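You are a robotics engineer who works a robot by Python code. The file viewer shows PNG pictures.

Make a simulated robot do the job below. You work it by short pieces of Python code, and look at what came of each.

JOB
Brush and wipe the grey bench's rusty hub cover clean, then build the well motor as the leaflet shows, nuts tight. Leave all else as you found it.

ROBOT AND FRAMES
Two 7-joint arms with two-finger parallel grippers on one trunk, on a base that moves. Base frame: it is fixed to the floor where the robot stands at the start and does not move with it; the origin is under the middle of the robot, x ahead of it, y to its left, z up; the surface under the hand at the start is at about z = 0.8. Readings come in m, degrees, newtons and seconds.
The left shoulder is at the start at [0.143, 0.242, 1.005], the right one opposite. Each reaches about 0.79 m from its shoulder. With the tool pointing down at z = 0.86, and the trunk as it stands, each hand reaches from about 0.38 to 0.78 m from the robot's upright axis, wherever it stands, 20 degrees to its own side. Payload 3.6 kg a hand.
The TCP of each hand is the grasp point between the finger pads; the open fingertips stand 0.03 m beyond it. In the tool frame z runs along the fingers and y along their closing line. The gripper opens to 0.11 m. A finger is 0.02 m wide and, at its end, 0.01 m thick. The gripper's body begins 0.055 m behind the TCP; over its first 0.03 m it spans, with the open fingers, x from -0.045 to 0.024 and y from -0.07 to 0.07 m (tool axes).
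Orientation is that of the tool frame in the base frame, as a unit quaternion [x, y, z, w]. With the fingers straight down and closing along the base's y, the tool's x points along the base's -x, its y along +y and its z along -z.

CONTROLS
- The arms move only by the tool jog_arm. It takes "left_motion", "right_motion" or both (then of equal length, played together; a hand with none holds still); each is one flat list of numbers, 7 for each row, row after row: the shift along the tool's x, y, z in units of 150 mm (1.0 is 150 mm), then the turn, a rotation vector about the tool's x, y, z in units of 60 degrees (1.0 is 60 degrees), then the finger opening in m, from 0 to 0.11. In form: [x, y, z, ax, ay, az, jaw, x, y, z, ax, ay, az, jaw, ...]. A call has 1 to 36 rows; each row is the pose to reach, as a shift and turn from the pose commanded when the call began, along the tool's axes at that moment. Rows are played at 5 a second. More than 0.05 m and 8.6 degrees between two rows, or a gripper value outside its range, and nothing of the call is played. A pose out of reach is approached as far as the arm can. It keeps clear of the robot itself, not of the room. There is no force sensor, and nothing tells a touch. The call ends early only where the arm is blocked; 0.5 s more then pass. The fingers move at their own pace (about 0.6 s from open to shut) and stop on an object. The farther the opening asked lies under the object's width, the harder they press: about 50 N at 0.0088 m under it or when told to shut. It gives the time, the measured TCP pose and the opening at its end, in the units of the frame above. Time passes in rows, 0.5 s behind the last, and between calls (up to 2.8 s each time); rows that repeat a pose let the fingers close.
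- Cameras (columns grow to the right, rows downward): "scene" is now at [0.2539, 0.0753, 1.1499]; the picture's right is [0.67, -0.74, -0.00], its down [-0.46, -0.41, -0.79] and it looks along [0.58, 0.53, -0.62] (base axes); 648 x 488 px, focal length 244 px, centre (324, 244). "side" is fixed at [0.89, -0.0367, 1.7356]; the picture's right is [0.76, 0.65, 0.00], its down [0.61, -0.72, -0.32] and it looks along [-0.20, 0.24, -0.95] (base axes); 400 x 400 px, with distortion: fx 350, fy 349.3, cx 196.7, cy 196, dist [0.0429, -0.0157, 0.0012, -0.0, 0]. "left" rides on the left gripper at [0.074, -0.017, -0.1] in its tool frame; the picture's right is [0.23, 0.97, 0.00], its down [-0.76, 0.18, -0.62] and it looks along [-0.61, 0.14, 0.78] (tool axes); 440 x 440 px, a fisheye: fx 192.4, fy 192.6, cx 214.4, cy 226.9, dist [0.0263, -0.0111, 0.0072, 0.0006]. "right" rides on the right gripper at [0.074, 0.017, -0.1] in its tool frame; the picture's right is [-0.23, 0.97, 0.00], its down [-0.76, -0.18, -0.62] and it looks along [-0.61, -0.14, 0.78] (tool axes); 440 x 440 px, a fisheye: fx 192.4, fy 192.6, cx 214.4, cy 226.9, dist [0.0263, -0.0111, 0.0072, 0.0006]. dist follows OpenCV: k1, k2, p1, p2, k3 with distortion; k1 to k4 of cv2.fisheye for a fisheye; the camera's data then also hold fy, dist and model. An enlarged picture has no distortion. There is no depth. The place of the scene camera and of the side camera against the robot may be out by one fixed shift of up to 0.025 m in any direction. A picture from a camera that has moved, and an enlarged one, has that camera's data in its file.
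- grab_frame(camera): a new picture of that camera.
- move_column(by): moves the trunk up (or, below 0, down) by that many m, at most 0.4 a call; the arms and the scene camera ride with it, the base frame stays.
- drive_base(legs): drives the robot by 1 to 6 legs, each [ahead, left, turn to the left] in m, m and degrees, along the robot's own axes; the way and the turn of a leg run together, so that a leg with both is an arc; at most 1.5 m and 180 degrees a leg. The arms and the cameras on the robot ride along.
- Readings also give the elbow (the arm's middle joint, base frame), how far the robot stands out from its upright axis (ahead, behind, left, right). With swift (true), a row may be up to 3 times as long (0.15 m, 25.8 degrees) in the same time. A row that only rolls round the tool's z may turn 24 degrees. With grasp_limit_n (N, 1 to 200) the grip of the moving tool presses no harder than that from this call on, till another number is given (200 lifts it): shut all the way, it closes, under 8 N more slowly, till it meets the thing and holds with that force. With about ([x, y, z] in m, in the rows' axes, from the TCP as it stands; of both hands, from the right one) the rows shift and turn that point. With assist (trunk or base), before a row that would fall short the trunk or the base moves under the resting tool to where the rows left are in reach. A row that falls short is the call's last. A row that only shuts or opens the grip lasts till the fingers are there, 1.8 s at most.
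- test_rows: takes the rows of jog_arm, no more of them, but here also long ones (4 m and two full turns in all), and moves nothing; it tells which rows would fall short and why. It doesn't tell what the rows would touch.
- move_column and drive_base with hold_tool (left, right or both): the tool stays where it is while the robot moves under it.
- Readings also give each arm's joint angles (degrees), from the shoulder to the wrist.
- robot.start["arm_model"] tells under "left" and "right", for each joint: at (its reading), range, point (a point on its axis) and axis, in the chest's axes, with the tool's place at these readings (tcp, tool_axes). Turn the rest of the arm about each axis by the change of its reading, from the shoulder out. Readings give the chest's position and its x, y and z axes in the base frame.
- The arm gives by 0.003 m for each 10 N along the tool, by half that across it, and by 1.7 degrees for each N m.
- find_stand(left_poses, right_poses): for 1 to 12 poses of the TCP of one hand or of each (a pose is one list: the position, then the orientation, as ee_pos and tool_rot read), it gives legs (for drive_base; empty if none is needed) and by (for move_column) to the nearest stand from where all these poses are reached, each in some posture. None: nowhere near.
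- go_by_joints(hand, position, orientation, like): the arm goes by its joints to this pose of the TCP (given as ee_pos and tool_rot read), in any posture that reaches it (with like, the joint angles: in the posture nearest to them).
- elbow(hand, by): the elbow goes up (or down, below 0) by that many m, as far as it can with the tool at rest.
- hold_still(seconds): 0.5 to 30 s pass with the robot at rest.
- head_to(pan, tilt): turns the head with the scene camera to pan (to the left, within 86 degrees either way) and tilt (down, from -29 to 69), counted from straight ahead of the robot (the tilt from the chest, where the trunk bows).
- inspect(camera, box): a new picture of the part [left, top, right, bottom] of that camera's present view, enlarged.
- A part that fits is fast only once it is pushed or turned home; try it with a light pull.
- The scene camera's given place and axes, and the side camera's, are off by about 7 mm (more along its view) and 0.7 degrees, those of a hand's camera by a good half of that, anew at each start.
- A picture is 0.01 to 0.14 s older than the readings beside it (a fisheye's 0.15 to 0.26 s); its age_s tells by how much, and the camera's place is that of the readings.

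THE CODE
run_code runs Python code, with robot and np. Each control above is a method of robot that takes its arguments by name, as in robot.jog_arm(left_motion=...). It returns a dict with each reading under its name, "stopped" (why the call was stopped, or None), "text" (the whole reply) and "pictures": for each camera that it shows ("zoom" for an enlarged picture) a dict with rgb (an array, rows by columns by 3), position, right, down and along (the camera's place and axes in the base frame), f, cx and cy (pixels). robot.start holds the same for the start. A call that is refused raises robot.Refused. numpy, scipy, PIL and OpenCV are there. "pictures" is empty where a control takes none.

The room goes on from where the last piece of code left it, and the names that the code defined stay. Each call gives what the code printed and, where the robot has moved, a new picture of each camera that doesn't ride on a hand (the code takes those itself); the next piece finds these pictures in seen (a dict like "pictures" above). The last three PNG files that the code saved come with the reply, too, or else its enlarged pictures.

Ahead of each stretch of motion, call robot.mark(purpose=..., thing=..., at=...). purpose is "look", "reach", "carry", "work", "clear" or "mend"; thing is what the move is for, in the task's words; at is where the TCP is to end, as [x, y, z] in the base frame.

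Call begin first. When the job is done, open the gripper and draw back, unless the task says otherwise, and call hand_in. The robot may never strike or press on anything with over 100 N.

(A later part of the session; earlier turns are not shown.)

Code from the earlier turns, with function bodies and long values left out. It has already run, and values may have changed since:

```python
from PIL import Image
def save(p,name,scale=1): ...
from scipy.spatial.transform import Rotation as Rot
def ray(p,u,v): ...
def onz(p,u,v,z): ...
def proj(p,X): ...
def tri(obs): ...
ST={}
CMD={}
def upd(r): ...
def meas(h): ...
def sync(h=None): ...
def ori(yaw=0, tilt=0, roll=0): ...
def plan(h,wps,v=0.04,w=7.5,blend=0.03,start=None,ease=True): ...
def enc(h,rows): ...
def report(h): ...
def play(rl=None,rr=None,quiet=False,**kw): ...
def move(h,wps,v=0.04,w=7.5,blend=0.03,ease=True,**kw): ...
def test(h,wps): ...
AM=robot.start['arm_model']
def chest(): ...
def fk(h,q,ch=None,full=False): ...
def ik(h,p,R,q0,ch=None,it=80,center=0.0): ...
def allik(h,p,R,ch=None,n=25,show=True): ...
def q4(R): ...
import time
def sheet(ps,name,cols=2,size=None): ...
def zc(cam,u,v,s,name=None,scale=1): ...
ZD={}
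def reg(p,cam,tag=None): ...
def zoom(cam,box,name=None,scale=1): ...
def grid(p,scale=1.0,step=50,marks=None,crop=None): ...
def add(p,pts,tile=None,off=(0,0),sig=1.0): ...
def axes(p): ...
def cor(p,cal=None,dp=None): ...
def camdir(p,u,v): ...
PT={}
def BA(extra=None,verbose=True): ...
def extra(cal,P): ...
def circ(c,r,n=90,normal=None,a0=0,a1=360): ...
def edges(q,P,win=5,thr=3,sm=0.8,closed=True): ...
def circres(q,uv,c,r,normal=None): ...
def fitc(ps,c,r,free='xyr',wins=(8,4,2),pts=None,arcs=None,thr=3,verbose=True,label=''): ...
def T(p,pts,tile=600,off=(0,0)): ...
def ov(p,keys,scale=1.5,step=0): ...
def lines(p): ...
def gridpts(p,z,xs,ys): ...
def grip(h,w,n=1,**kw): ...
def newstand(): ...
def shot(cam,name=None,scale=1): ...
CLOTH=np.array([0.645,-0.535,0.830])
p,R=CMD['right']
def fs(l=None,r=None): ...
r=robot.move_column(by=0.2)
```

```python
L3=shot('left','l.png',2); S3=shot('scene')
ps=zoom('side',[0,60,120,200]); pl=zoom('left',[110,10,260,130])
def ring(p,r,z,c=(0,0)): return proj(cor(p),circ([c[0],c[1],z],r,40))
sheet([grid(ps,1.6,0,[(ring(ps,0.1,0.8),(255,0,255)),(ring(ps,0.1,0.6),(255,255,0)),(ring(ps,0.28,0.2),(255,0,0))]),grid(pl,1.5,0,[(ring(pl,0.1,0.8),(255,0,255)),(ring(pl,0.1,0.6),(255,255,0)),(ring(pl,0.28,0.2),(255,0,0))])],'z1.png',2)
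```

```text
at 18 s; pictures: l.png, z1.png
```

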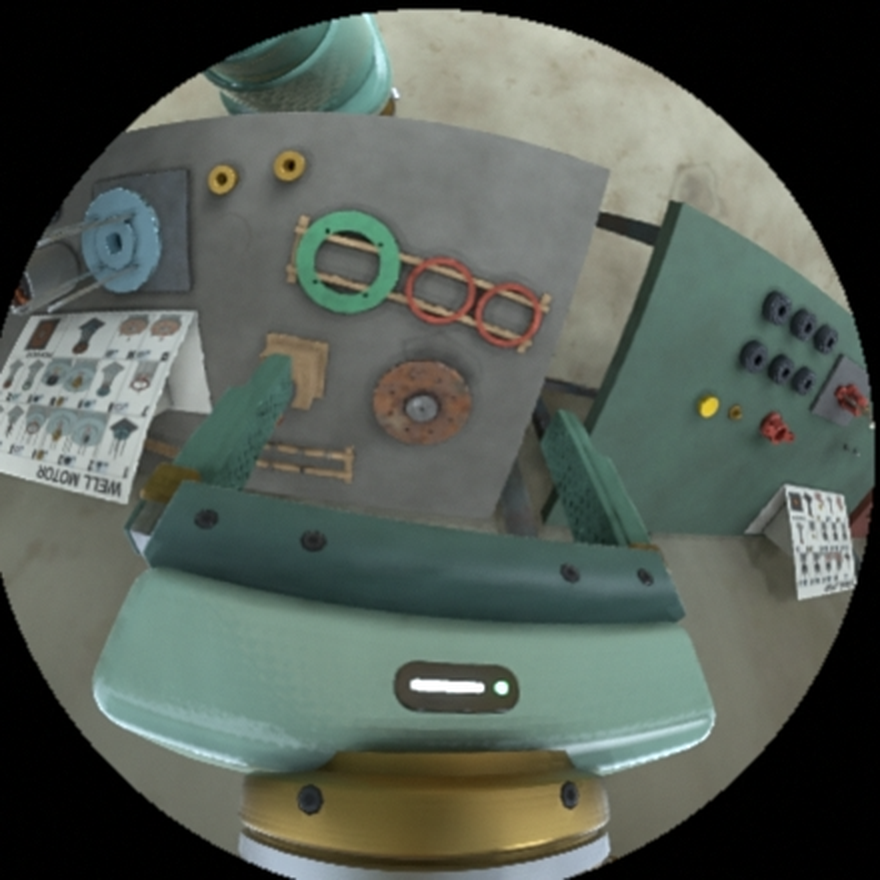

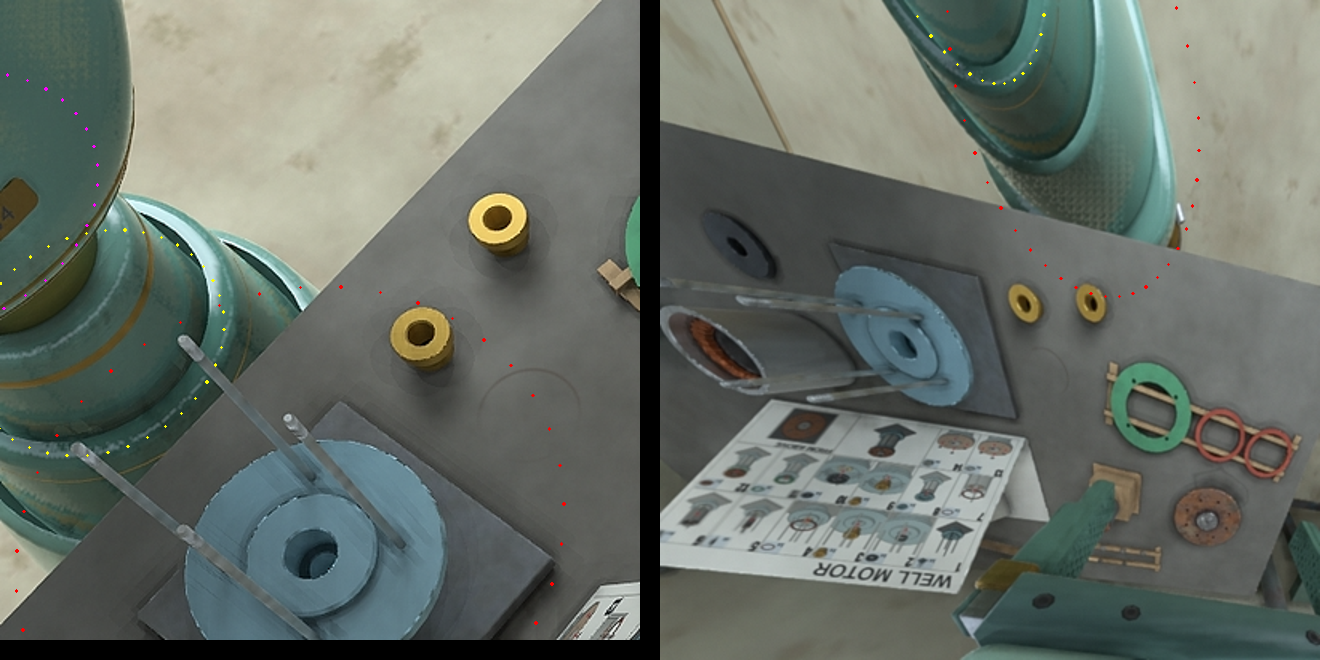

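```python
Z3={}
def zat(cam,X,s,name=None,scale=1,full=None):
    full=full or shot(cam); u,v=proj(cor(full),X)[0]; return zc(cam,u,v,s,name,scale)
for n,(X,s) in dict(brush=([0.81,0.06,0.82],50),green=([0.432,0.31,0.81],74),cover=([0.625,0.455,0.815],74),base=([0.414,-0.023,0.92],80)).items(): Z3[n]=zat('left',X,s,full=L3)
for n,(X,s) in dict(sbell=([0.43,-0.475,0.84],108),sstud=([0.414,-0.023,1.0],120),snuts=([0.79,0.24,0.81],108),srot=([0.6,0.25,0.9],130)).items(): Z3[n]=zat('scene',X,s,full=S3)
allp=np.array(list(PT.values()))
sheet([grid(Z3[k],1.36,0,[proj(cor(Z3[k]),allp)]) for k in ('brush','green','cover','base')],'z1.png',2)
sheet([grid(Z3[k],1,0,[proj(cor(Z3[k]),allp)]) for k in ('sbell','sstud','snuts','srot')],'z2.png',2)
```

```text
at 18 s; pictures: z1.png, z2.png
```

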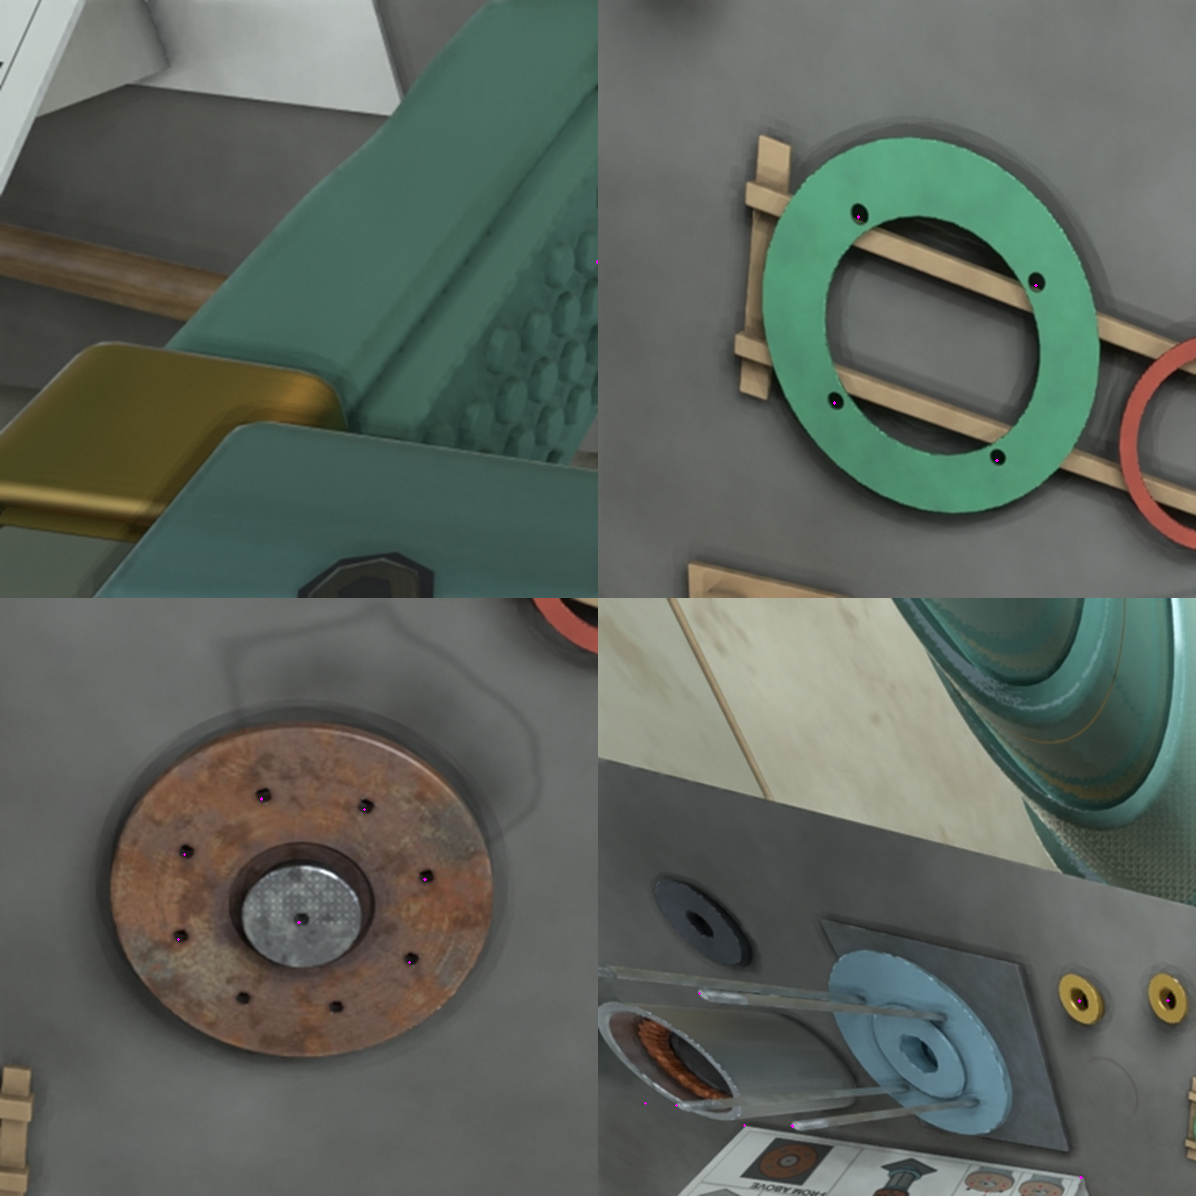

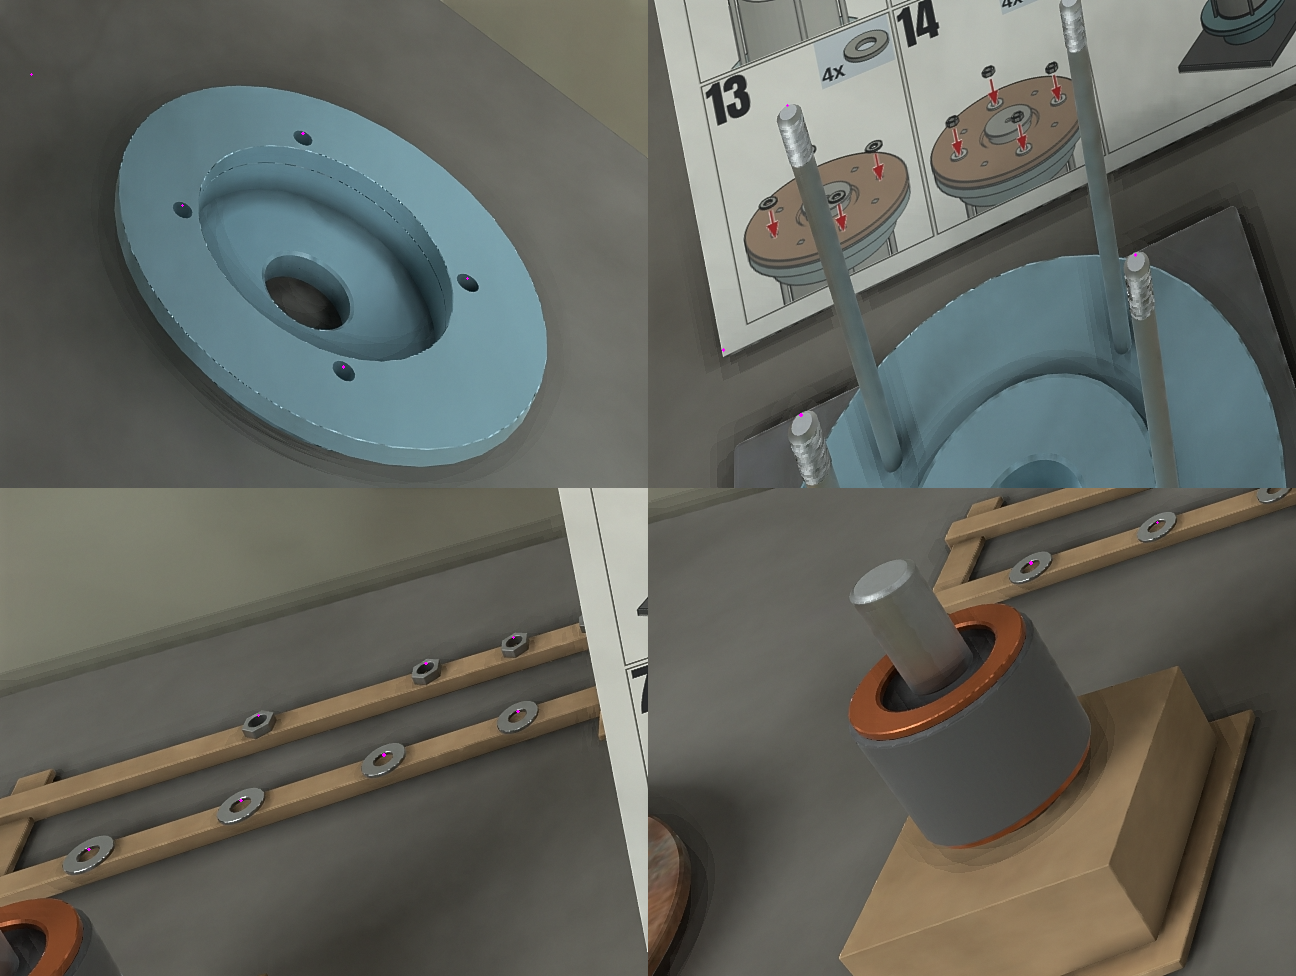

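```python
add(Z3['green'],dict(g3=(859,214),g0=(1036,282),g1=(997,457),g2=(835,400)),598,(598,0))
add(Z3['cover'],dict(c6=(263,794),c7=(366,806),c0=(426,876),c1=(411,958),c2=(336,1006),c3=(243,997),c4=(181,935),c5=(186,850),ck=(301,919)),598,(0,598))
add(Z3['base'],dict(b2=(1080,998),b1=(1167,998),lBL=(1081,1177),lBR=(745,1127),sFL=(796,1126),sFR=(680,1105),sNL=(702,995)),598,(598,598),1.5)
add(Z3['sbell'],dict(e1=(182,209),e2=(302,137),e3=(467,282),e0=(343,370)))
add(Z3['sstud'],dict(sFL=(788,114),sFR=(1070,4),sNR=(1136,262),sNL=(804,425),lBL=(723,356)),None,(648,0),1.5)
add(Z3['snuts'],dict(w0=(89,854),w1=(241,805),w2=(383,759),w3=(517,716),n0=(259,720),n1=(426,668),n2=(514,641)),None,(0,488))
add(Z3['srot'],dict(rt=(881,581)),None,(648,488),2); add(ZD['rotor'],dict(rt=(877,702)),600,(600,600),1.5)
BA(extra)
for n in ('sFL','sFR','sNL','sNR','ck','c0','g0','w0','n0','e0','b1','rt','lBL','lF'): print(n,PT[n])
# brush handle axis: intersect the side camera's line with the left camera's
def linepl(p,a,b):
    o,d1=ray(cor(p),*a); _,d2=ray(cor(p),*b); n=np.cross(d1,d2); return o,n/np.linalg.norm(n)
o1,n1=linepl(Z3['brush'],*T(Z3['brush'],[(0,250),(205,298)],598))
for uv in [(1122,676),(1046,761),(980,830)]:
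    o,d=ray(cor(ZD['brush']),*T(ZD['brush'],[uv],600,(600,600))[0]); print('handle',o+d*((o1-o)@n1)/(d@n1))
```

```text
rms 0.41642324170597694 n 119
scene [ 0.5  6.6 -5.8] [ 0.68  0.26 -0.01] sd [1.2 3.  2. ] [0.13 0.15 0.12]
side [ 1.7 -1.  -0.5] [ 0.   -0.3   0.56] sd [3.1 3.  3.4] [0.14 0.18 0.14]
left [ 0.1 -2.5 -6.1] [-0.14  0.08  0.15] sd [2.  2.  1.9] [0.17 0.17 0.16]
right [-1.8  1.1  4.5] [-0.09 -0.06 -0.04] sd [1.6 1.8 2. ] [0.25 0.22 0.21]
shift [12.2 -7.2 -6.9]
  worst sFL scene 0 1.4
  worst sNL scene 0 1.2
  worst b2 right 0 1.1
  worst sNL scene 1 1.0
  worst sNL scene 4 0.8
sFL [0.4468 0.015  1.0296]
sFR [ 0.4502 -0.0568  1.0295]
sNL [0.3752 0.011  1.0295]
sNR [ 0.3791 -0.0607  1.0296]
ck [0.6237 0.4531 0.8259]
c0 [0.5993 0.4978 0.8164]
g0 [0.3995 0.3489 0.8106]
w0 [0.7636 0.3143 0.8096]
n0 [0.81   0.2687 0.8128]
e0 [ 0.3914 -0.4409  0.8411]
b1 [0.3108 0.2176 0.8219]
rt [0.602  0.2482 0.9804]
lBL [0.531  0.0782 0.8045]
lF [ 0.7548 -0.3258  0.8028]
handle [0.8091 0.0364 0.833 ]
handle [ 0.8071 -0.0105  0.8301]
handle [ 0.8042 -0.0492  0.8288]
at 18 s; pictures: none, as the robot has not moved
```

```python
from scipy.spatial import ConvexHull
def chest_at(bx,by,hd,cz):
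    pit=np.radians(max(0,20.2-(cz-1.012)*64.8)); Rz=Rot.from_euler('z',hd,degrees=True).as_matrix()
    return np.array([bx,by,0])+Rz@np.array([0.3625*np.sin(pit),0,cz]),Rz@Rot.from_euler('y',pit).as_matrix()
def segd(P,a,b):
    a=np.array(a,float);b=np.array(b,float); t=np.clip((P-a)@(b-a)/((b-a)@(b-a)),0,1); return np.linalg.norm(P-a-t[:,None]*(b-a),axis=1)
def quadd(P,o,u,v):
    lu,lv=np.linalg.norm(u),np.linalg.norm(v); s=np.clip((P-o)@u/lu**2,0,1); t=np.clip((P-o)@v/lv**2,0,1)
    return np.linalg.norm(P-o-s[:,None]*u-t[:,None]*v,axis=1)
def cyld(P,c,r,z0,z1):
    dr=np.hypot(P[:,0]-c[0],P[:,1]-c[1])-r; dz=np.maximum(P[:,2]-z1,z0-P[:,2])
    return np.where((dr>0)&(dz>0),np.hypot(dr,dz),np.maximum(dr,dz))
def MCf(): return np.mean([PT[k] for k in ('sFL','sFR','sNL','sNR')],0)
OBST={'leaf':lambda P:quadd(P,PT['lBL'],PT['lBR']-PT['lBL'],PT['lTL']-PT['lBL'])-0.004,
 'strut':lambda P:np.minimum(segd(P,[0.73,0.02,0.8],[0.63,0.015,0.98]),segd(P,[0.75,-0.245,0.8],[0.65,-0.25,0.98]))-0.005,
 'rotor':lambda P:np.minimum(np.minimum(cyld(P,PT['rt'],0.025,0.8,0.936),cyld(P,PT['rt'],0.008,0.8,0.981)),cyld(P,PT['rt'],0.055,0.8,0.856)),
 'studs':lambda P:np.min([segd(P,PT[k],PT[k]*[1,1,0])-0.003 for k in ('sFL','sFR','sNL','sNR')],0),
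 'flange':lambda P:cyld(P,MCf(),0.075,0.8,0.86),
 'stator':lambda P:cyld(P,[0.467,-0.22],0.046,0.8,0.91),
 'wall':lambda P:0.915-0.068*P[:,1]-P[:,0],
 'table':lambda P:np.where(P[:,0]>0.24-0.058*P[:,1],P[:,2]-0.801,np.hypot(np.maximum(P[:,2]-0.801,0),0.24-0.058*P[:,1]-P[:,0]))}
def gripper_pts(h,w):
    sy=-1 if h=='left' else 1; S=[]
    for s in(-1,1):
        for x in(-0.007,0.007):
            for z in np.arange(-0.05,0.028,0.007):
                th=0.010 if z>0.0 else 0.017
                S+=[(x,s*(w/2+0.003),z,0.003),(x,s*(w/2+th-0.003),z,0.003)]
    for x in(-0.04,-0.02,0,0.019):
        for y in np.arange(-0.065,0.066,0.01):
            for z in(-0.06,-0.08): S.append((x,y,z,0.005))
    for y in np.arange(-0.05,0.051,0.025): S.append((-0.005,y,-0.095,0.03))
    S+=[(0,0,-0.125,0.046),(0,0,-0.155,0.046),(0.082,0.019*sy,-0.112,0.027),(0.06,0.01*sy,-0.13,0.015)]
    return np.array(S)
def spheres(h,q,ch=None,w=0.05):
    P,Rt,pts,axs=fk(h,q,ch,True); G=gripper_pts(h,w); S=[np.c_[G[:,:3]@Rt.T+P,G[:,3]]]
    for a,b,r in((pts[1],pts[3],0.058),(pts[3],pts[4],0.055),(pts[4],pts[5],0.047)):
        S.append(np.c_[np.linspace(a,b,8),np.full(8,r)])
    S.append(np.r_[pts[5],0.055][None]); return np.vstack(S),len(G)
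def clear(h,q,ch=None,w=0.05,skip=(),detail=False):
    S,n=spheres(h,q,ch,w); out={}
    for k,f in OBST.items():
        if k in skip: continue
        d=f(S[:,:3])-S[:,3]; out[k]=(round(float(d[:n].min()),3),round(float(d[n:].min()),3))
    if detail: return out
    return min(v[1] for v in out.values()),min(v[0] for k,v in out.items() if k!='table')
def swivel(h,p,R,q0,ch=None,step=8,nmax=14):
    """all postures along the self-motion from q0"""
    q,e,m=ik(h,np.array(p,float),R,q0,ch,it=60,center=0.2)
    if e>1e-3: return []
    out=[q]; lo,hi=np.array(AM[h]['range']).T
    for sg in(1,-1):
        qq=q.copy(); last=None
        for i in range(nmax):
            P,Rt,pts,axs=fk(h,qq,ch,True); J=np.vstack([np.cross(axs,P-pts).T,0.3*axs.T]); n=np.linalg.svd(J)[2][-1]
            n=n*sg*np.sign(n[0]) if last is None else n*np.sign(n@last); last=n
            qn=qq+n*step
            if (qn<lo).any() or (qn>hi).any(): break
            qq,e,m=ik(h,np.array(p,float),R,qn,ch,it=8)
            if e>1e-3: break
            out.append(qq)
    return out
def margin(h,q):
    lo,hi=np.array(AM[h]['range']).T; return float(np.min(np.minimum(q-lo,hi-q)))
t=time.time(); out=[]
for yg,tilt in((-0.14,0),(-0.10,20),(-0.07,20),(-0.07,40),(-0.03,30)):
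    best=[]
    R=ori(-93,tilt); g=np.array([0.8045+0.06*(yg+0.05),yg,0.83])-R.apply([0,0,0.015])
    for cz in(1.13,1.21,1.28):
        for hd in(-45,-60,-75):
            for by in(-0.1,0.0,0.1,0.2):
                ch=chest_at(0.125-0.058*by,by,hd,cz)
                sh=ch[0]+ch[1]@[0.019,0.2415,0]
                if np.linalg.norm(g-R.apply([0,0,0.19])-sh)>0.595: continue
                qs=swivel('left',g,R,[70,50,-20,50,-30,100,0],ch,step=15,nmax=6)
                for q in qs:
                    if margin('left',q)>8: best.append((clear('left',q,ch,skip=('table',))[0],cz,hd,by,np.round(q)))
    best.sort(key=lambda x:-x[0]); print(yg,tilt)
    for b in best[:3]: print('   ',b)
print(time.time()-t)
```

```text
-0.14 0
    (0.036, 1.21, -60, -0.1, array([-48., 119.,  -4.,  88., -65.,  38., 131.]))
    (0.036, 1.21, -60, -0.1, array([-49., 123.,  -8.,  88., -54.,  33., 126.]))
    (0.036, 1.21, -60, -0.1, array([-50., 128., -12.,  88., -42.,  30., 119.]))
-0.1 20
    (0.043, 1.21, -60, 0.0, array([-52., 120.,  -4.,  84., -13.,  26.,  89.]))
    (0.042, 1.21, -60, 0.0, array([-52., 113.,   4.,  84., -36.,  28., 105.]))
    (0.042, 1.21, -60, 0.0, array([-52., 117.,  -0.,  84., -24.,  26.,  97.]))
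-0.07 20
    (0.046, 1.21, -60, 0.0, array([-49., 120., -12.,  85.,  -0.,  26.,  75.]))
    (0.046, 1.21, -60, 0.0, array([-50., 123., -14.,  85.,  11.,  27.,  66.]))
    (0.045, 1.21, -60, 0.0, array([-47., 114.,  -7.,  85., -23.,  27.,  92.]))
-0.07 40
    (0.046, 1.13, -45, 0.1, array([ 87.,  65., -94.,  82., -75.,  46., 118.]))
    (0.046, 1.13, -45, 0.1, array([  94.,   65., -105.,   82.,  -68.,   43.,  116.]))
    (0.046, 1.13, -45, 0.1, array([ 101.,   64., -115.,   82.,  -60.,   39.,  114.]))
-0.03 30
    (0.044, 1.13, -45, 0.0, array([-46., 102.,  30.,  91., -66.,  47., 108.]))
    (0.044, 1.13, -45, 0.0, array([-54., 100.,  41.,  91., -71.,  50., 110.]))
    (0.044, 1.13, -45, 0.1, array([ 76.,  68., -76.,  84., -97.,  63., 123.]))
4.485310792922974
at 18 s; pictures: none, as the robot has not moved
```

```python
def leg(frm,to):
    th=np.radians(to[2]-frm[2]); d=Rot.from_euler('z',-frm[2],degrees=True).apply([to[0]-frm[0],to[1]-frm[1],0])
    k=1 if abs(th)<1e-6 else np.sin(th/2)/(th/2); d=Rot.from_euler('z',-th/2).apply(d)/k
    return [float(d[0]),float(d[1]),float(np.degrees(th))]
def drive(*tos,**kw):
    frm=ST['robot x, y, heading']; legs=[]
    for to in tos: legs.append(leg(frm,to)); frm=to
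    r=robot.drive_base(legs=legs,**kw); upd(r); sync(); newstand()
    print('legs',np.round(legs,3),'->',ST['robot x, y, heading'],'stopped',r['stopped'],'t',ST['clock']); 
    if r['stopped']: print(r['text'])
    return r
robot.mark(purpose='reach',thing='brush',at=[0.80,-0.10,0.845])
r=drive((0.12,-0.03,-60)); print(r['text'])
L4=shot('left','l.png',2)
```

```text
legs [[  0.126   0.036 -60.3  ]] -> [0.117, -0.0293, -61.0] stopped None t 21.3
clock: 21.3
left_ee_pos: [0.6703, -0.1755, 1.218]
left_tool_rot: [0.508, 0.861, -0.001, 0.001]
left_gripper_width: 0.1101
left_joint angles: [0.0, 125.5, 17.9, 102.8, -88.9, 109.1, 165.6]
left_elbow: [0.6039, 0.107, 1.3935]
right_ee_pos: [-0.0237, -0.7021, 1.2217]
right_tool_rot: [0.943, 0.333, -0.002, 0.004]
right_gripper_width: 0.0018
right_joint angles: [137.8, 51.2, -120.1, 64.9, -115.7, 128.8, -136.7]
right_elbow: [-0.1756, -0.4643, 1.3363]
trunk travel left (down, up): [-0.324, 0.439]
robot x, y, heading: [0.117, -0.0293, -61.0]
stands out: [0.578, 0.303, 0.567, 0.541]
chest position: [0.1407, -0.0681, 1.2103]
chest axes: [[0.4813, -0.8673, -0.1268], [0.8744, 0.4853, -0.0003], [0.0618, -0.1107, 0.9919]]
head pan, tilt: [-22.0, 25.1]
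at 21 s; pictures: scene, side, l.png
```

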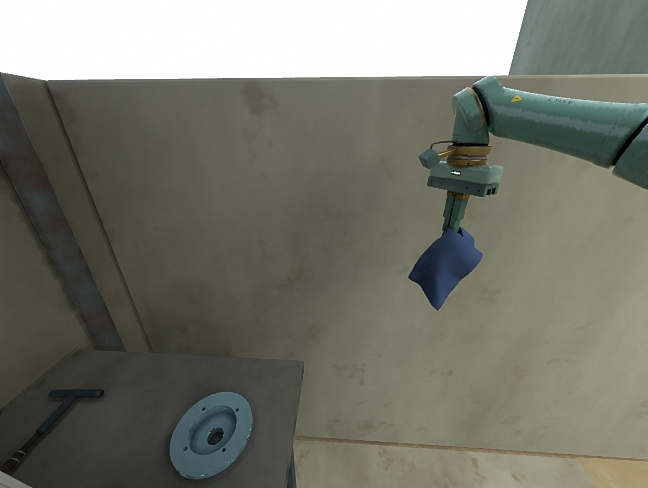

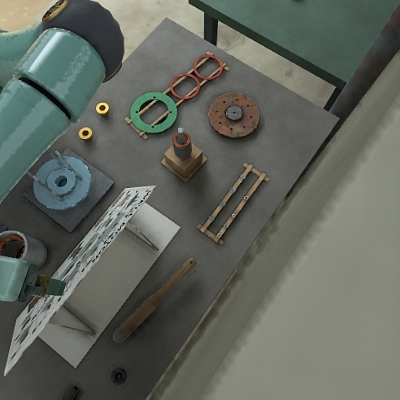

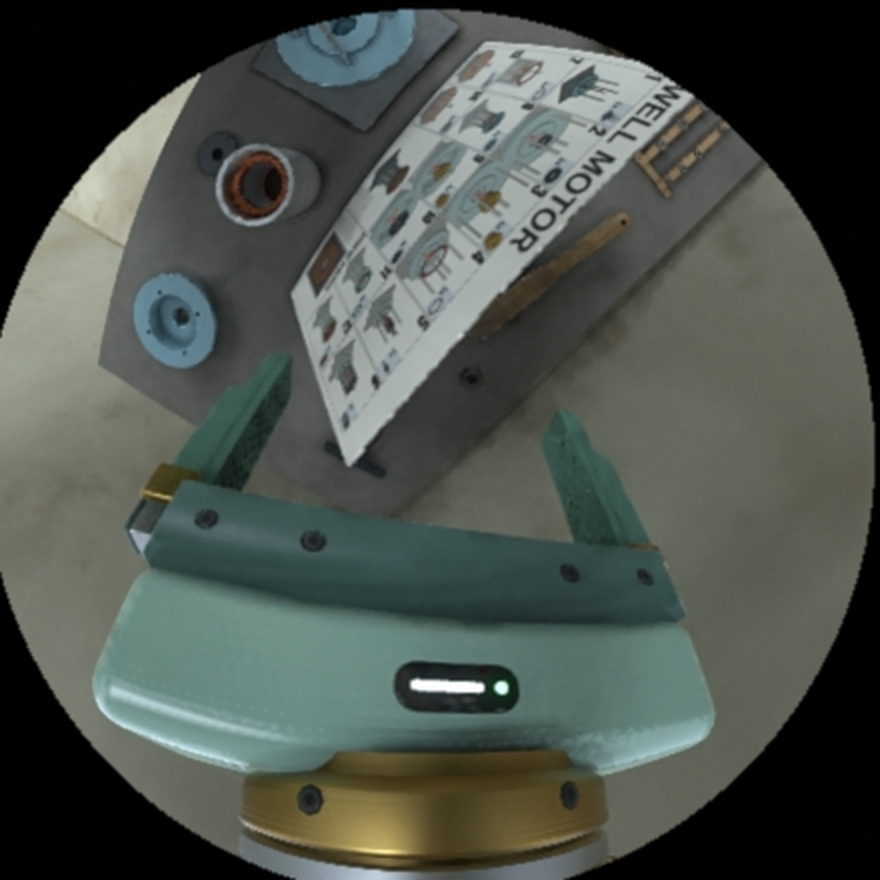

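```python
S4=shot('scene'); Z4={}
for n,(X,s) in dict(brush=([0.805,-0.07,0.83],100),bell=([0.43,-0.475,0.84],74),leafL=([0.72,0.15,0.9],90),seal=([0.78,-0.33,0.92],100)).items(): Z4[n]=zat('left',X,s,full=L4)
Z4['sbell']=zat('scene',[0.43,-0.475,0.84],140,full=S4); Z4['leg']=zc('scene',290,440,108)
allp=np.array(list(PT.values()))
sheet([grid(Z4[k],1.36,0,[proj(cor(Z4[k]),allp)]) for k in ('brush','bell','leafL','seal')],'z1.png',2)
sheet([grid(Z4[k],1,0,[proj(cor(Z4[k]),allp)]) for k in ('sbell','leg')],'z2.png',2)
```

```text
at 22 s; pictures: z1.png, z2.png
```

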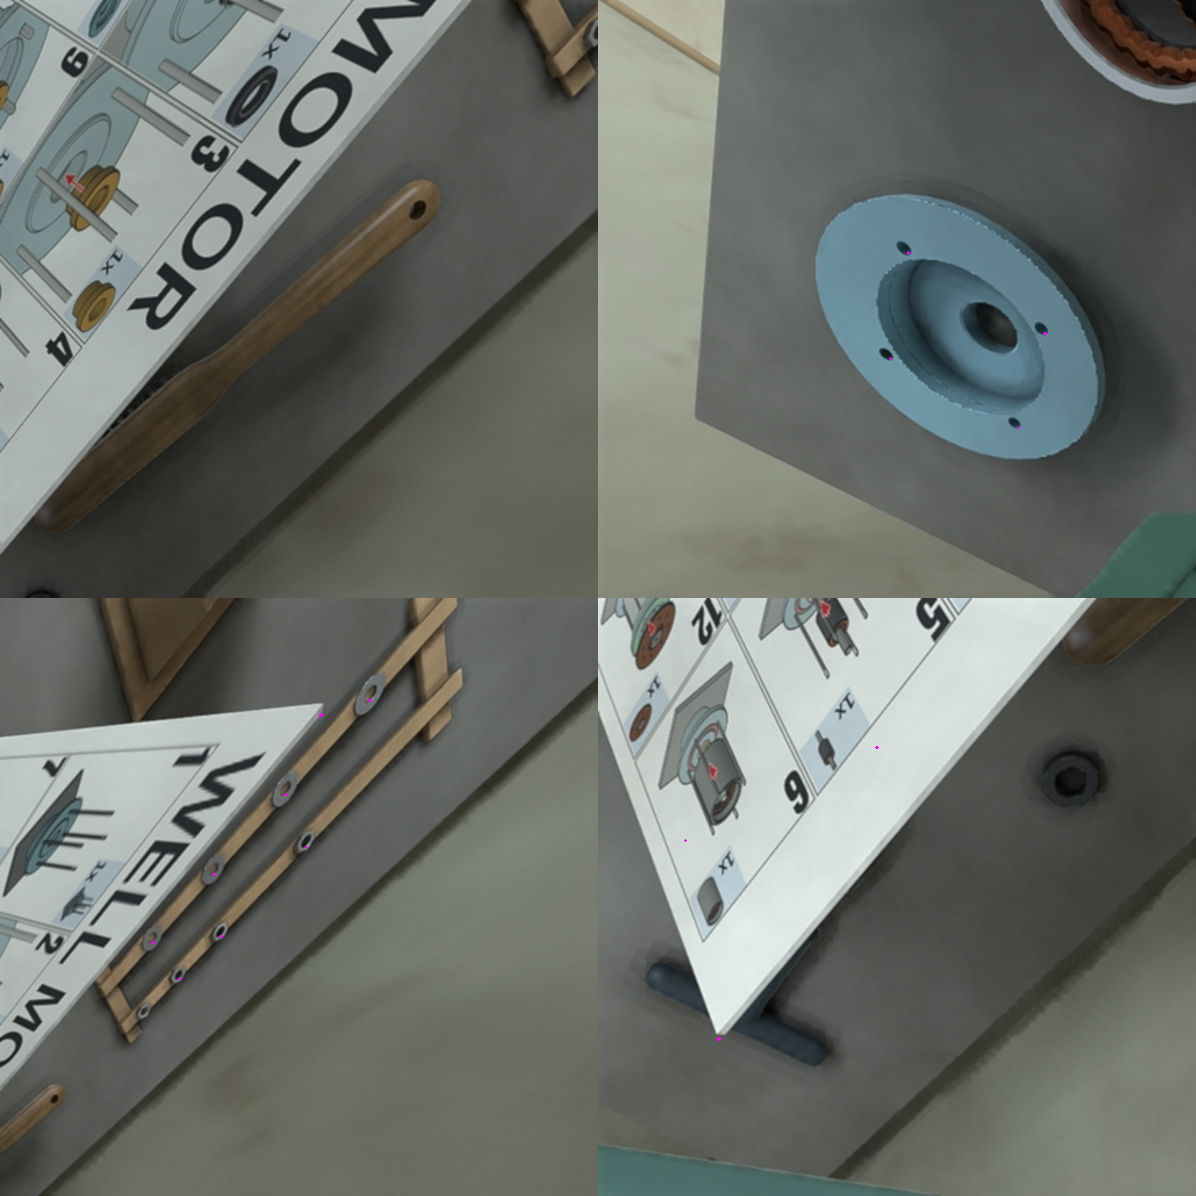

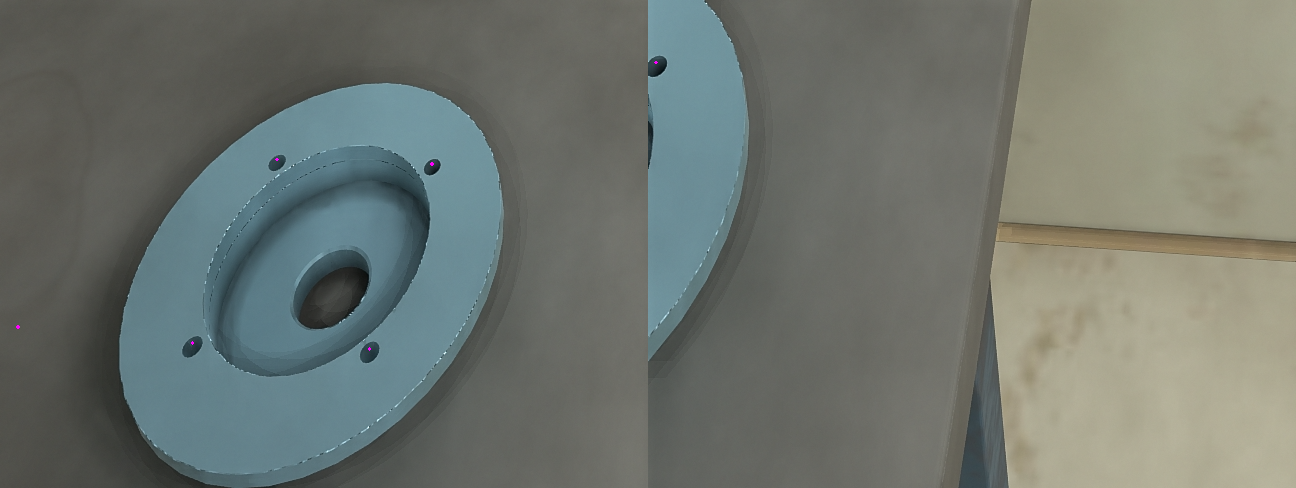

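```python
add(Z4['bell'],dict(e0=(904,247),e1=(1041,328),e2=(1014,423),e3=(886,353)),598,(598,0))
add(Z4['leafL'],dict(w0=(370,693),w1=(285,789),w2=(212,869),w3=(152,938),n0=(306,842),n1=(220,931),n2=(178,974),n3=(144,1012),lTL=(321,704)),598,(0,598),1.3)
add(Z4['seal'],dict(lTR=(719,1034),seal=(1071,778)),598,(598,598),1.5); add(ZD['seal'],dict(seal=(421,985)),600,(0,600),1.5)
add(Z4['brush'],dict(bh=(418,208)),598); add(ZD['brush'],dict(bh=(1122,676)),600,(600,600))
add(Z4['sbell'],dict(e2=(277,162),e3=(432,166),e0=(369,351),e1=(192,346)))
BA(extra)
for n in ('sFL','ck','w0','n0','n3','e0','b1','rt','lBL','lF','seal','bh'): print(n,PT[n])
print('tip',tri([(cor(Z4['brush']),*T(Z4['brush'],[(62,505)],598)[0]),(cor(ZD['brush']),*T(ZD['brush'],[(690,1120)],600,(600,600))[0])]))
print('shoulder',tri([(cor(Z4['brush']),*T(Z4['brush'],[(200,392)],598)[0]),(cor(ZD['brush']),*T(ZD['brush'],[(897,910)],600,(600,600))[0])]))
s4=cor(Z4['leg']); o,d=ray(s4,345,300); o2,d2=ray(s4,358,487); print('leg ray',o,d,d2)
for x in (0.30,0.32,0.34): print(o+d*(x-o[0])/d[0],o+d2*(x-o[0])/d2[0])
```

```text
rms 0.43529561083829177 n 142
scene [ 0.4  6.3 -5.8] [0.68 0.25 0.01] sd [1.1 2.8 1.8] [0.12 0.14 0.1 ]
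side [ 2.  -0.3 -1.2] [ 0.05 -0.29  0.56] sd [2.7 2.7 3.2] [0.11 0.15 0.13]
left [ 0.6 -1.8 -5.7] [-0.18  0.12  0.27] sd [1.6 1.9 1.8] [0.13 0.13 0.13]
right [-1.4  0.5  4.2] [-0.02 -0.12  0.04] sd [1.6 1.8 1.9] [0.25 0.22 0.19]
shift [12.2 -6.4 -7.7]
  worst b2 right 0 1.5
  worst sFL scene 0 1.4
  worst sNL scene 0 1.2
  worst sNL scene 1 0.9
  worst g3 side 1 0.8
sFL [0.447 0.016 1.029]
ck [0.6242 0.454  0.8262]
w0 [0.764  0.3155 0.809 ]
n0 [0.8104 0.2699 0.8122]
n3 [0.8193 0.1408 0.8125]
e0 [ 0.3913 -0.4395  0.8409]
b1 [0.311  0.2188 0.8215]
rt [0.6023 0.2494 0.9799]
lBL [0.5311 0.0793 0.8038]
lF [ 0.7551 -0.3248  0.8022]
seal [ 0.8458 -0.2721  0.8022]
bh [0.8099 0.0374 0.8372]
tip (array([ 0.7897, -0.2029,  0.827 ]), [0.0032863337501075536, 0.0032863337501074876])
shoulder (array([ 0.7998, -0.0938,  0.8307]), [0.00019502337764875293, 0.00019502337764875906])
leg ray [ 0.178  -0.2098  1.3734] [ 0.1446 -0.4158 -0.8979] [ 0.1249 -0.3539 -0.9269]
[ 0.3    -0.5605  0.6162] [ 0.3    -0.5554  0.4684]
[ 0.32  -0.618  0.492] [ 0.32  -0.612  0.32 ]
[ 0.34   -0.6755  0.3678] [ 0.34   -0.6687  0.1716]
at 22 s; pictures: none, as the robot has not moved
```

```python
def follow(h,rows,q0=None,ch=None,skip=('table',),show=True,center=0.03):
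    q=np.array(ST[h+'_joint angles'] if q0 is None else q0,float); worst={}; mm=999; me=0
    for p,R,j in rows:
        q,e,m=ik(h,p,R,q,ch,it=14,center=center); mm=min(mm,m); me=max(me,e)
        for k,v in clear(h,q,ch,max(j,0.005),skip,True).items():
            w=worst.get(k,(9,9)); worst[k]=(min(w[0],v[0]),min(w[1],v[1]))
    if show: print('end q',np.round(q),'min margin %.0f'%mm,'max err %.4f'%me,{k:v for k,v in worst.items() if min(v)<0.08})
    return q
RB=ori(-94.4,20); tipc=np.array([0.7982,-0.115,0.820]); GB=tipc-RB.apply([0,0,0.03]); print(GB)
pre=GB+[0,0,0.07]
wps=[(GB+[-0.005,0.0,0.30],RB,0.08),(pre,RB,0.06)]
rows=plan('left',wps,blend=0.05); q=follow('left',rows); follow('left',[(GB,RB,0.06)],q)
test('left',wps+[(GB,)])
```

```text
[ 0.799  -0.1048  0.8482]
end q [ 39.  94. -56.  91. -88.  59. 121.] min margin 11 max err 0.0000 {'leaf': (0.024, 0.052), 'wall': (0.04, 0.059)}
end q [ 36.  87. -60.  84. -86.  51. 119.] min margin 53 max err 0.0000 {'leaf': (0.079, 0.015), 'wall': (0.04, 0.059)}
every row is in reach
at 22 s; pictures: scene, side
```

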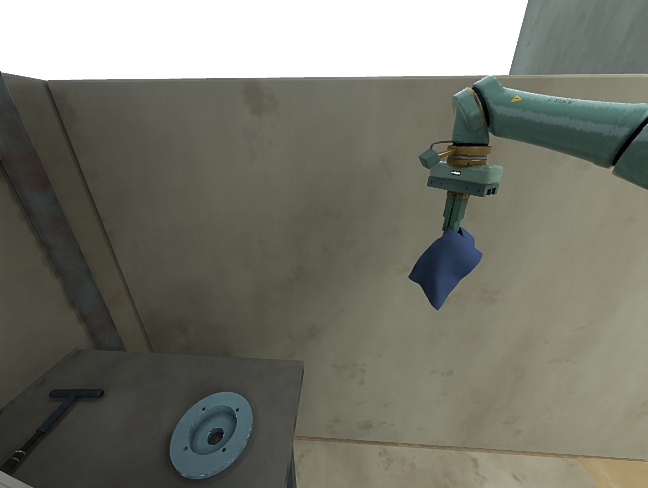

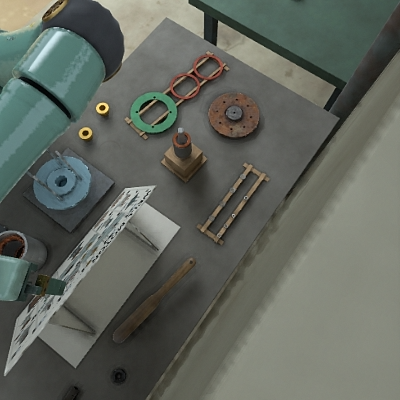

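```python
wps=[(GB+[0.003,0.0,0.31],RB,0.08),(pre,RB,0.06)]
play(rl=plan('left',wps,blend=0.05)); newstand()
print(ST['left_elbow'],clear('left',ST['left_joint angles'],None,0.06,detail=True))
follow('left',plan('left',[(GB,RB,0.06)]),center=0)
L5=shot('left'); 
tips=[GB+RB.apply([x,y,0.03]) for x in(-.01,.01) for y in(-.014,.014)]
Image.fromarray(grid(L5,2,0,[proj(cor(L5),tips)])).save('l.png')
p=zoom('side',[90,220,240,370],'z1.png',2)
```

```text
left t=26.0 pos [ 0.7985 -0.1049  0.9177] err mm [-0.5 -0.1 -0.5] rot err [-0.04  0.35 -0.19] w 0.0603 q [35.7, 94.2, -53.4, 91.1, -86.3, 58.2, 119.9]
[0.642, 0.1695, 1.2126] {'leaf': (0.044, 0.053), 'strut': (0.105, 0.151), 'rotor': (0.254, 0.19), 'studs': (0.268, 0.12), 'flange': (0.268, 0.29), 'stator': (0.247, 0.317), 'wall': (0.04, 0.059), 'table': (0.086, 0.24)}
end q [ 33.  86. -56.  84. -87.  51. 119.] min margin 52 max err 0.0000 {'leaf': (0.054, 0.014), 'wall': (0.04, 0.059)}
at 26 s; pictures: scene, side, l.png, z1.png
```

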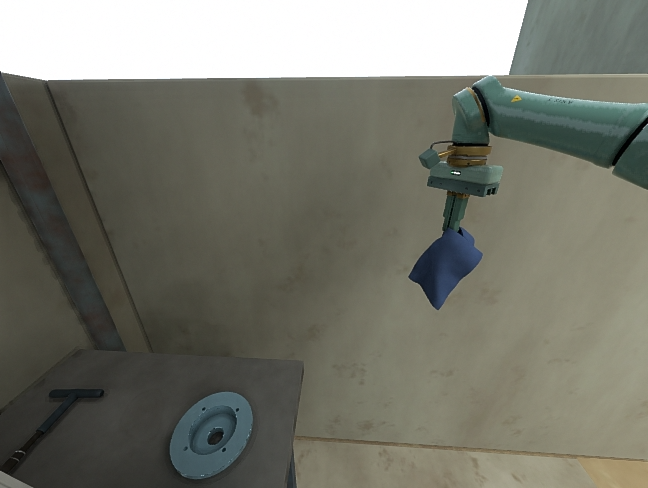

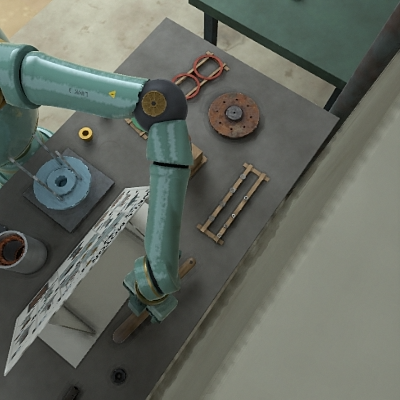

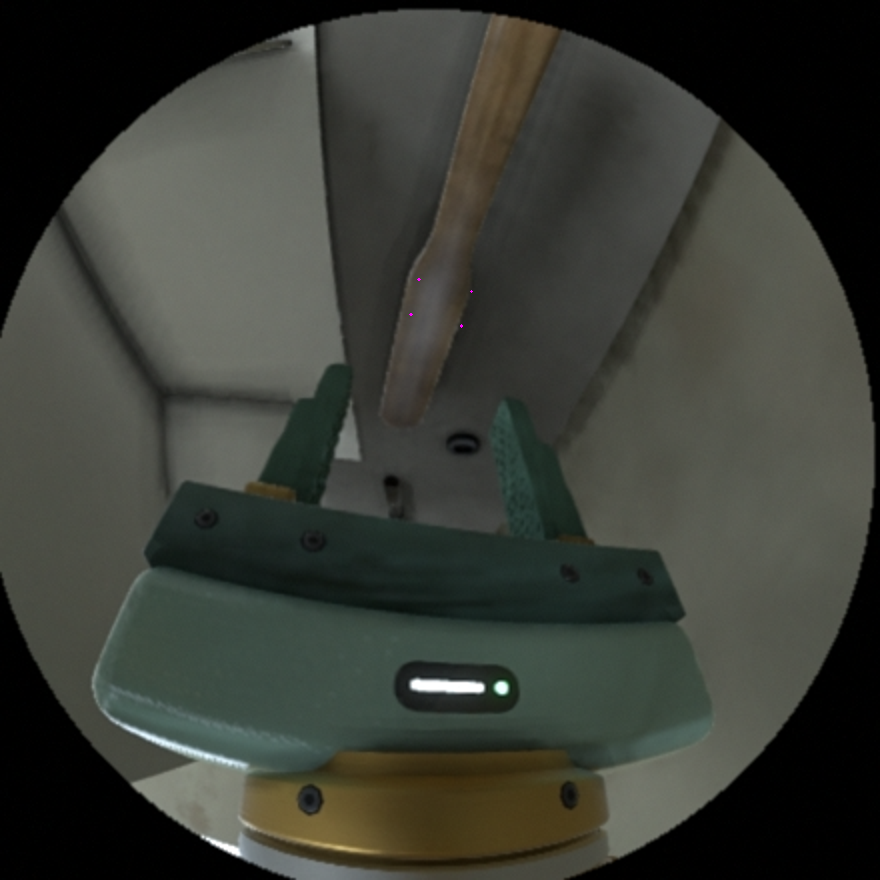

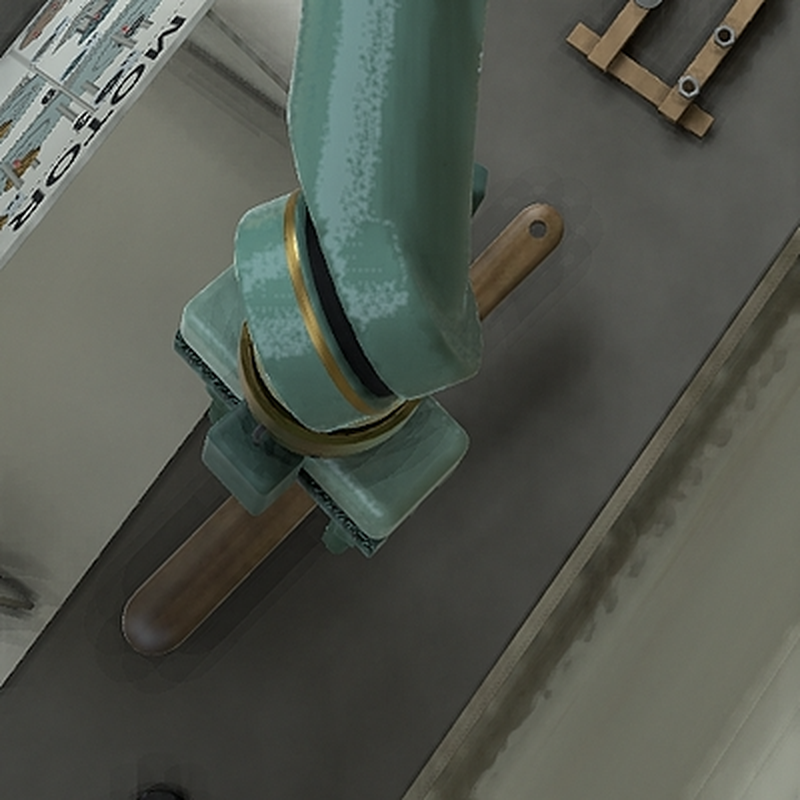

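```python
def spheres(h,q,ch=None,w=0.05):
    P,Rt,pts,axs=fk(h,q,ch,True); G=gripper_pts(h,w); S=[np.c_[G[:,:3]@Rt.T+P,G[:,3]]]
    for a,b,r in((pts[1],pts[3],0.045),(pts[3],pts[4],0.045),(pts[4],pts[5],0.038)):
        S.append(np.c_[np.linspace(a,b,10),np.full(10,r)])
    S.append(np.r_[pts[5],0.048][None]); return np.vstack(S),len(G)
GB=GB+[-0.001,0,0]
rows=plan('left',[(GB,RB,0.05)],v=0.03); rows+=[(GB,RB,0.0)]
play(rl=rows); BRUSH=dict(p=GB.copy(),R=RB,meas=meas('left'),base=list(ST['robot x, y, heading']),q=list(ST['left_joint angles']))
robot.mark(purpose='carry',thing='brush',at=[0.6,0.455,0.95])
move('left',[(GB+[0.003,0,0.10],),(GB+[0.003,0.01,0.31],)]); newstand()
L6=shot('left','l.png',1.5)
```

```text
left t=28.1 pos [ 0.7969 -0.1043  0.8481] err mm [-1.1  0.5 -0.1] rot err [0.03 0.32 0.14] w 0.0293 q [31.9, 87.1, -56.4, 85.4, -86.2, 50.3, 119.8]
left t=30.3 pos [ 0.799  -0.0928  1.1579] err mm [-2.   2.  -0.3] rot err [0.03 0.32 0.14] w 0.0293 q [36.1, 106.1, -21.3, 90.3, -93.7, 99.4, 110.8]
at 30 s; pictures: scene, side, l.png
```

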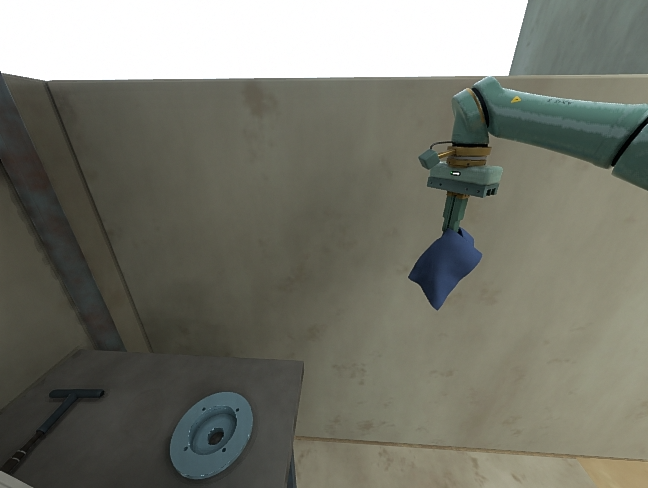

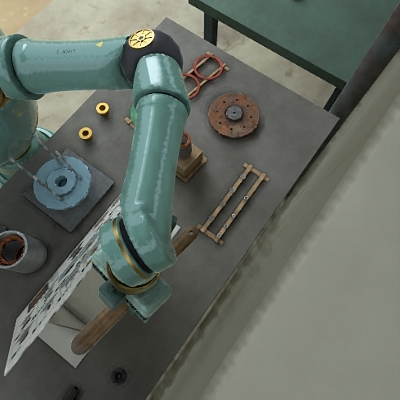

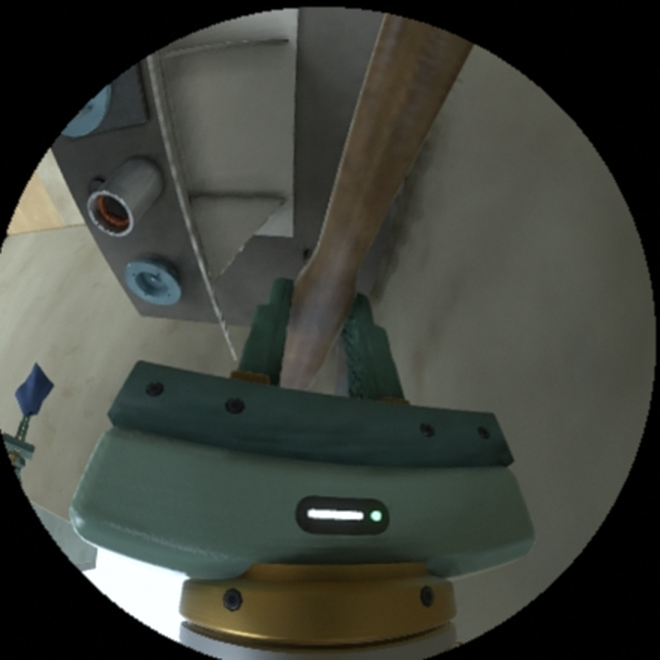

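```python
def head(pan,tilt):
    r=robot.head_to(pan=pan,tilt=tilt); upd(r); newstand(); return r
def headat(X):
    cp,cR=chest(); bx,by,hd=ST['robot x, y, heading']; hp=cp+cR@[0.03,0,0.25]; d=Rot.from_euler('z',-hd,degrees=True).apply(np.array(X)-hp)
    pit=np.degrees(np.arcsin(-cR[2,0]))
    return head(float(np.clip(np.degrees(np.arctan2(d[1],d[0])),-85,85)),float(np.clip(np.degrees(np.arctan2(-d[2],np.hypot(d[0],d[1])))-pit,-28,68)))
robot.mark(purpose='carry',thing='brush',at=[0.585,0.50,0.92])
drive((0.085,0.215,-3))
CV=np.mean([PT['c0'],PT['c4']],0); print(CV)
headat(CV)
RW=ori(0,20)
wps=[([0.54,0.60,1.05],ori(-12,20)),([0.585,0.50,0.915],RW)]
rows=plan('left',wps,blend=0.08); follow('left',rows); test('left',wps); print(CMD['left'][0],CMD['right'][0])
```

```text
legs [[-0.163  0.199 57.9  ]] -> [0.0912, 0.2134, -3.3] stopped None t 33.8
[0.6242 0.4543 0.8168]
end q [  31.   48.  -26.  115. -164.  113.  172.] min margin 0 max err 0.0830 {}
left hand would fall short: row 2 (row 2: joint 5, 7 at its end (1 is at the shoulder); short by 0.075 m and 5.0 degrees; another posture of the arm reaches the last pose; with assist the robot looks for a place from which the rows are in reach)
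[0.5069 0.7545 1.1575] [ 0.5792 -0.2656  1.2203]
at 35 s; pictures: scene, side
```

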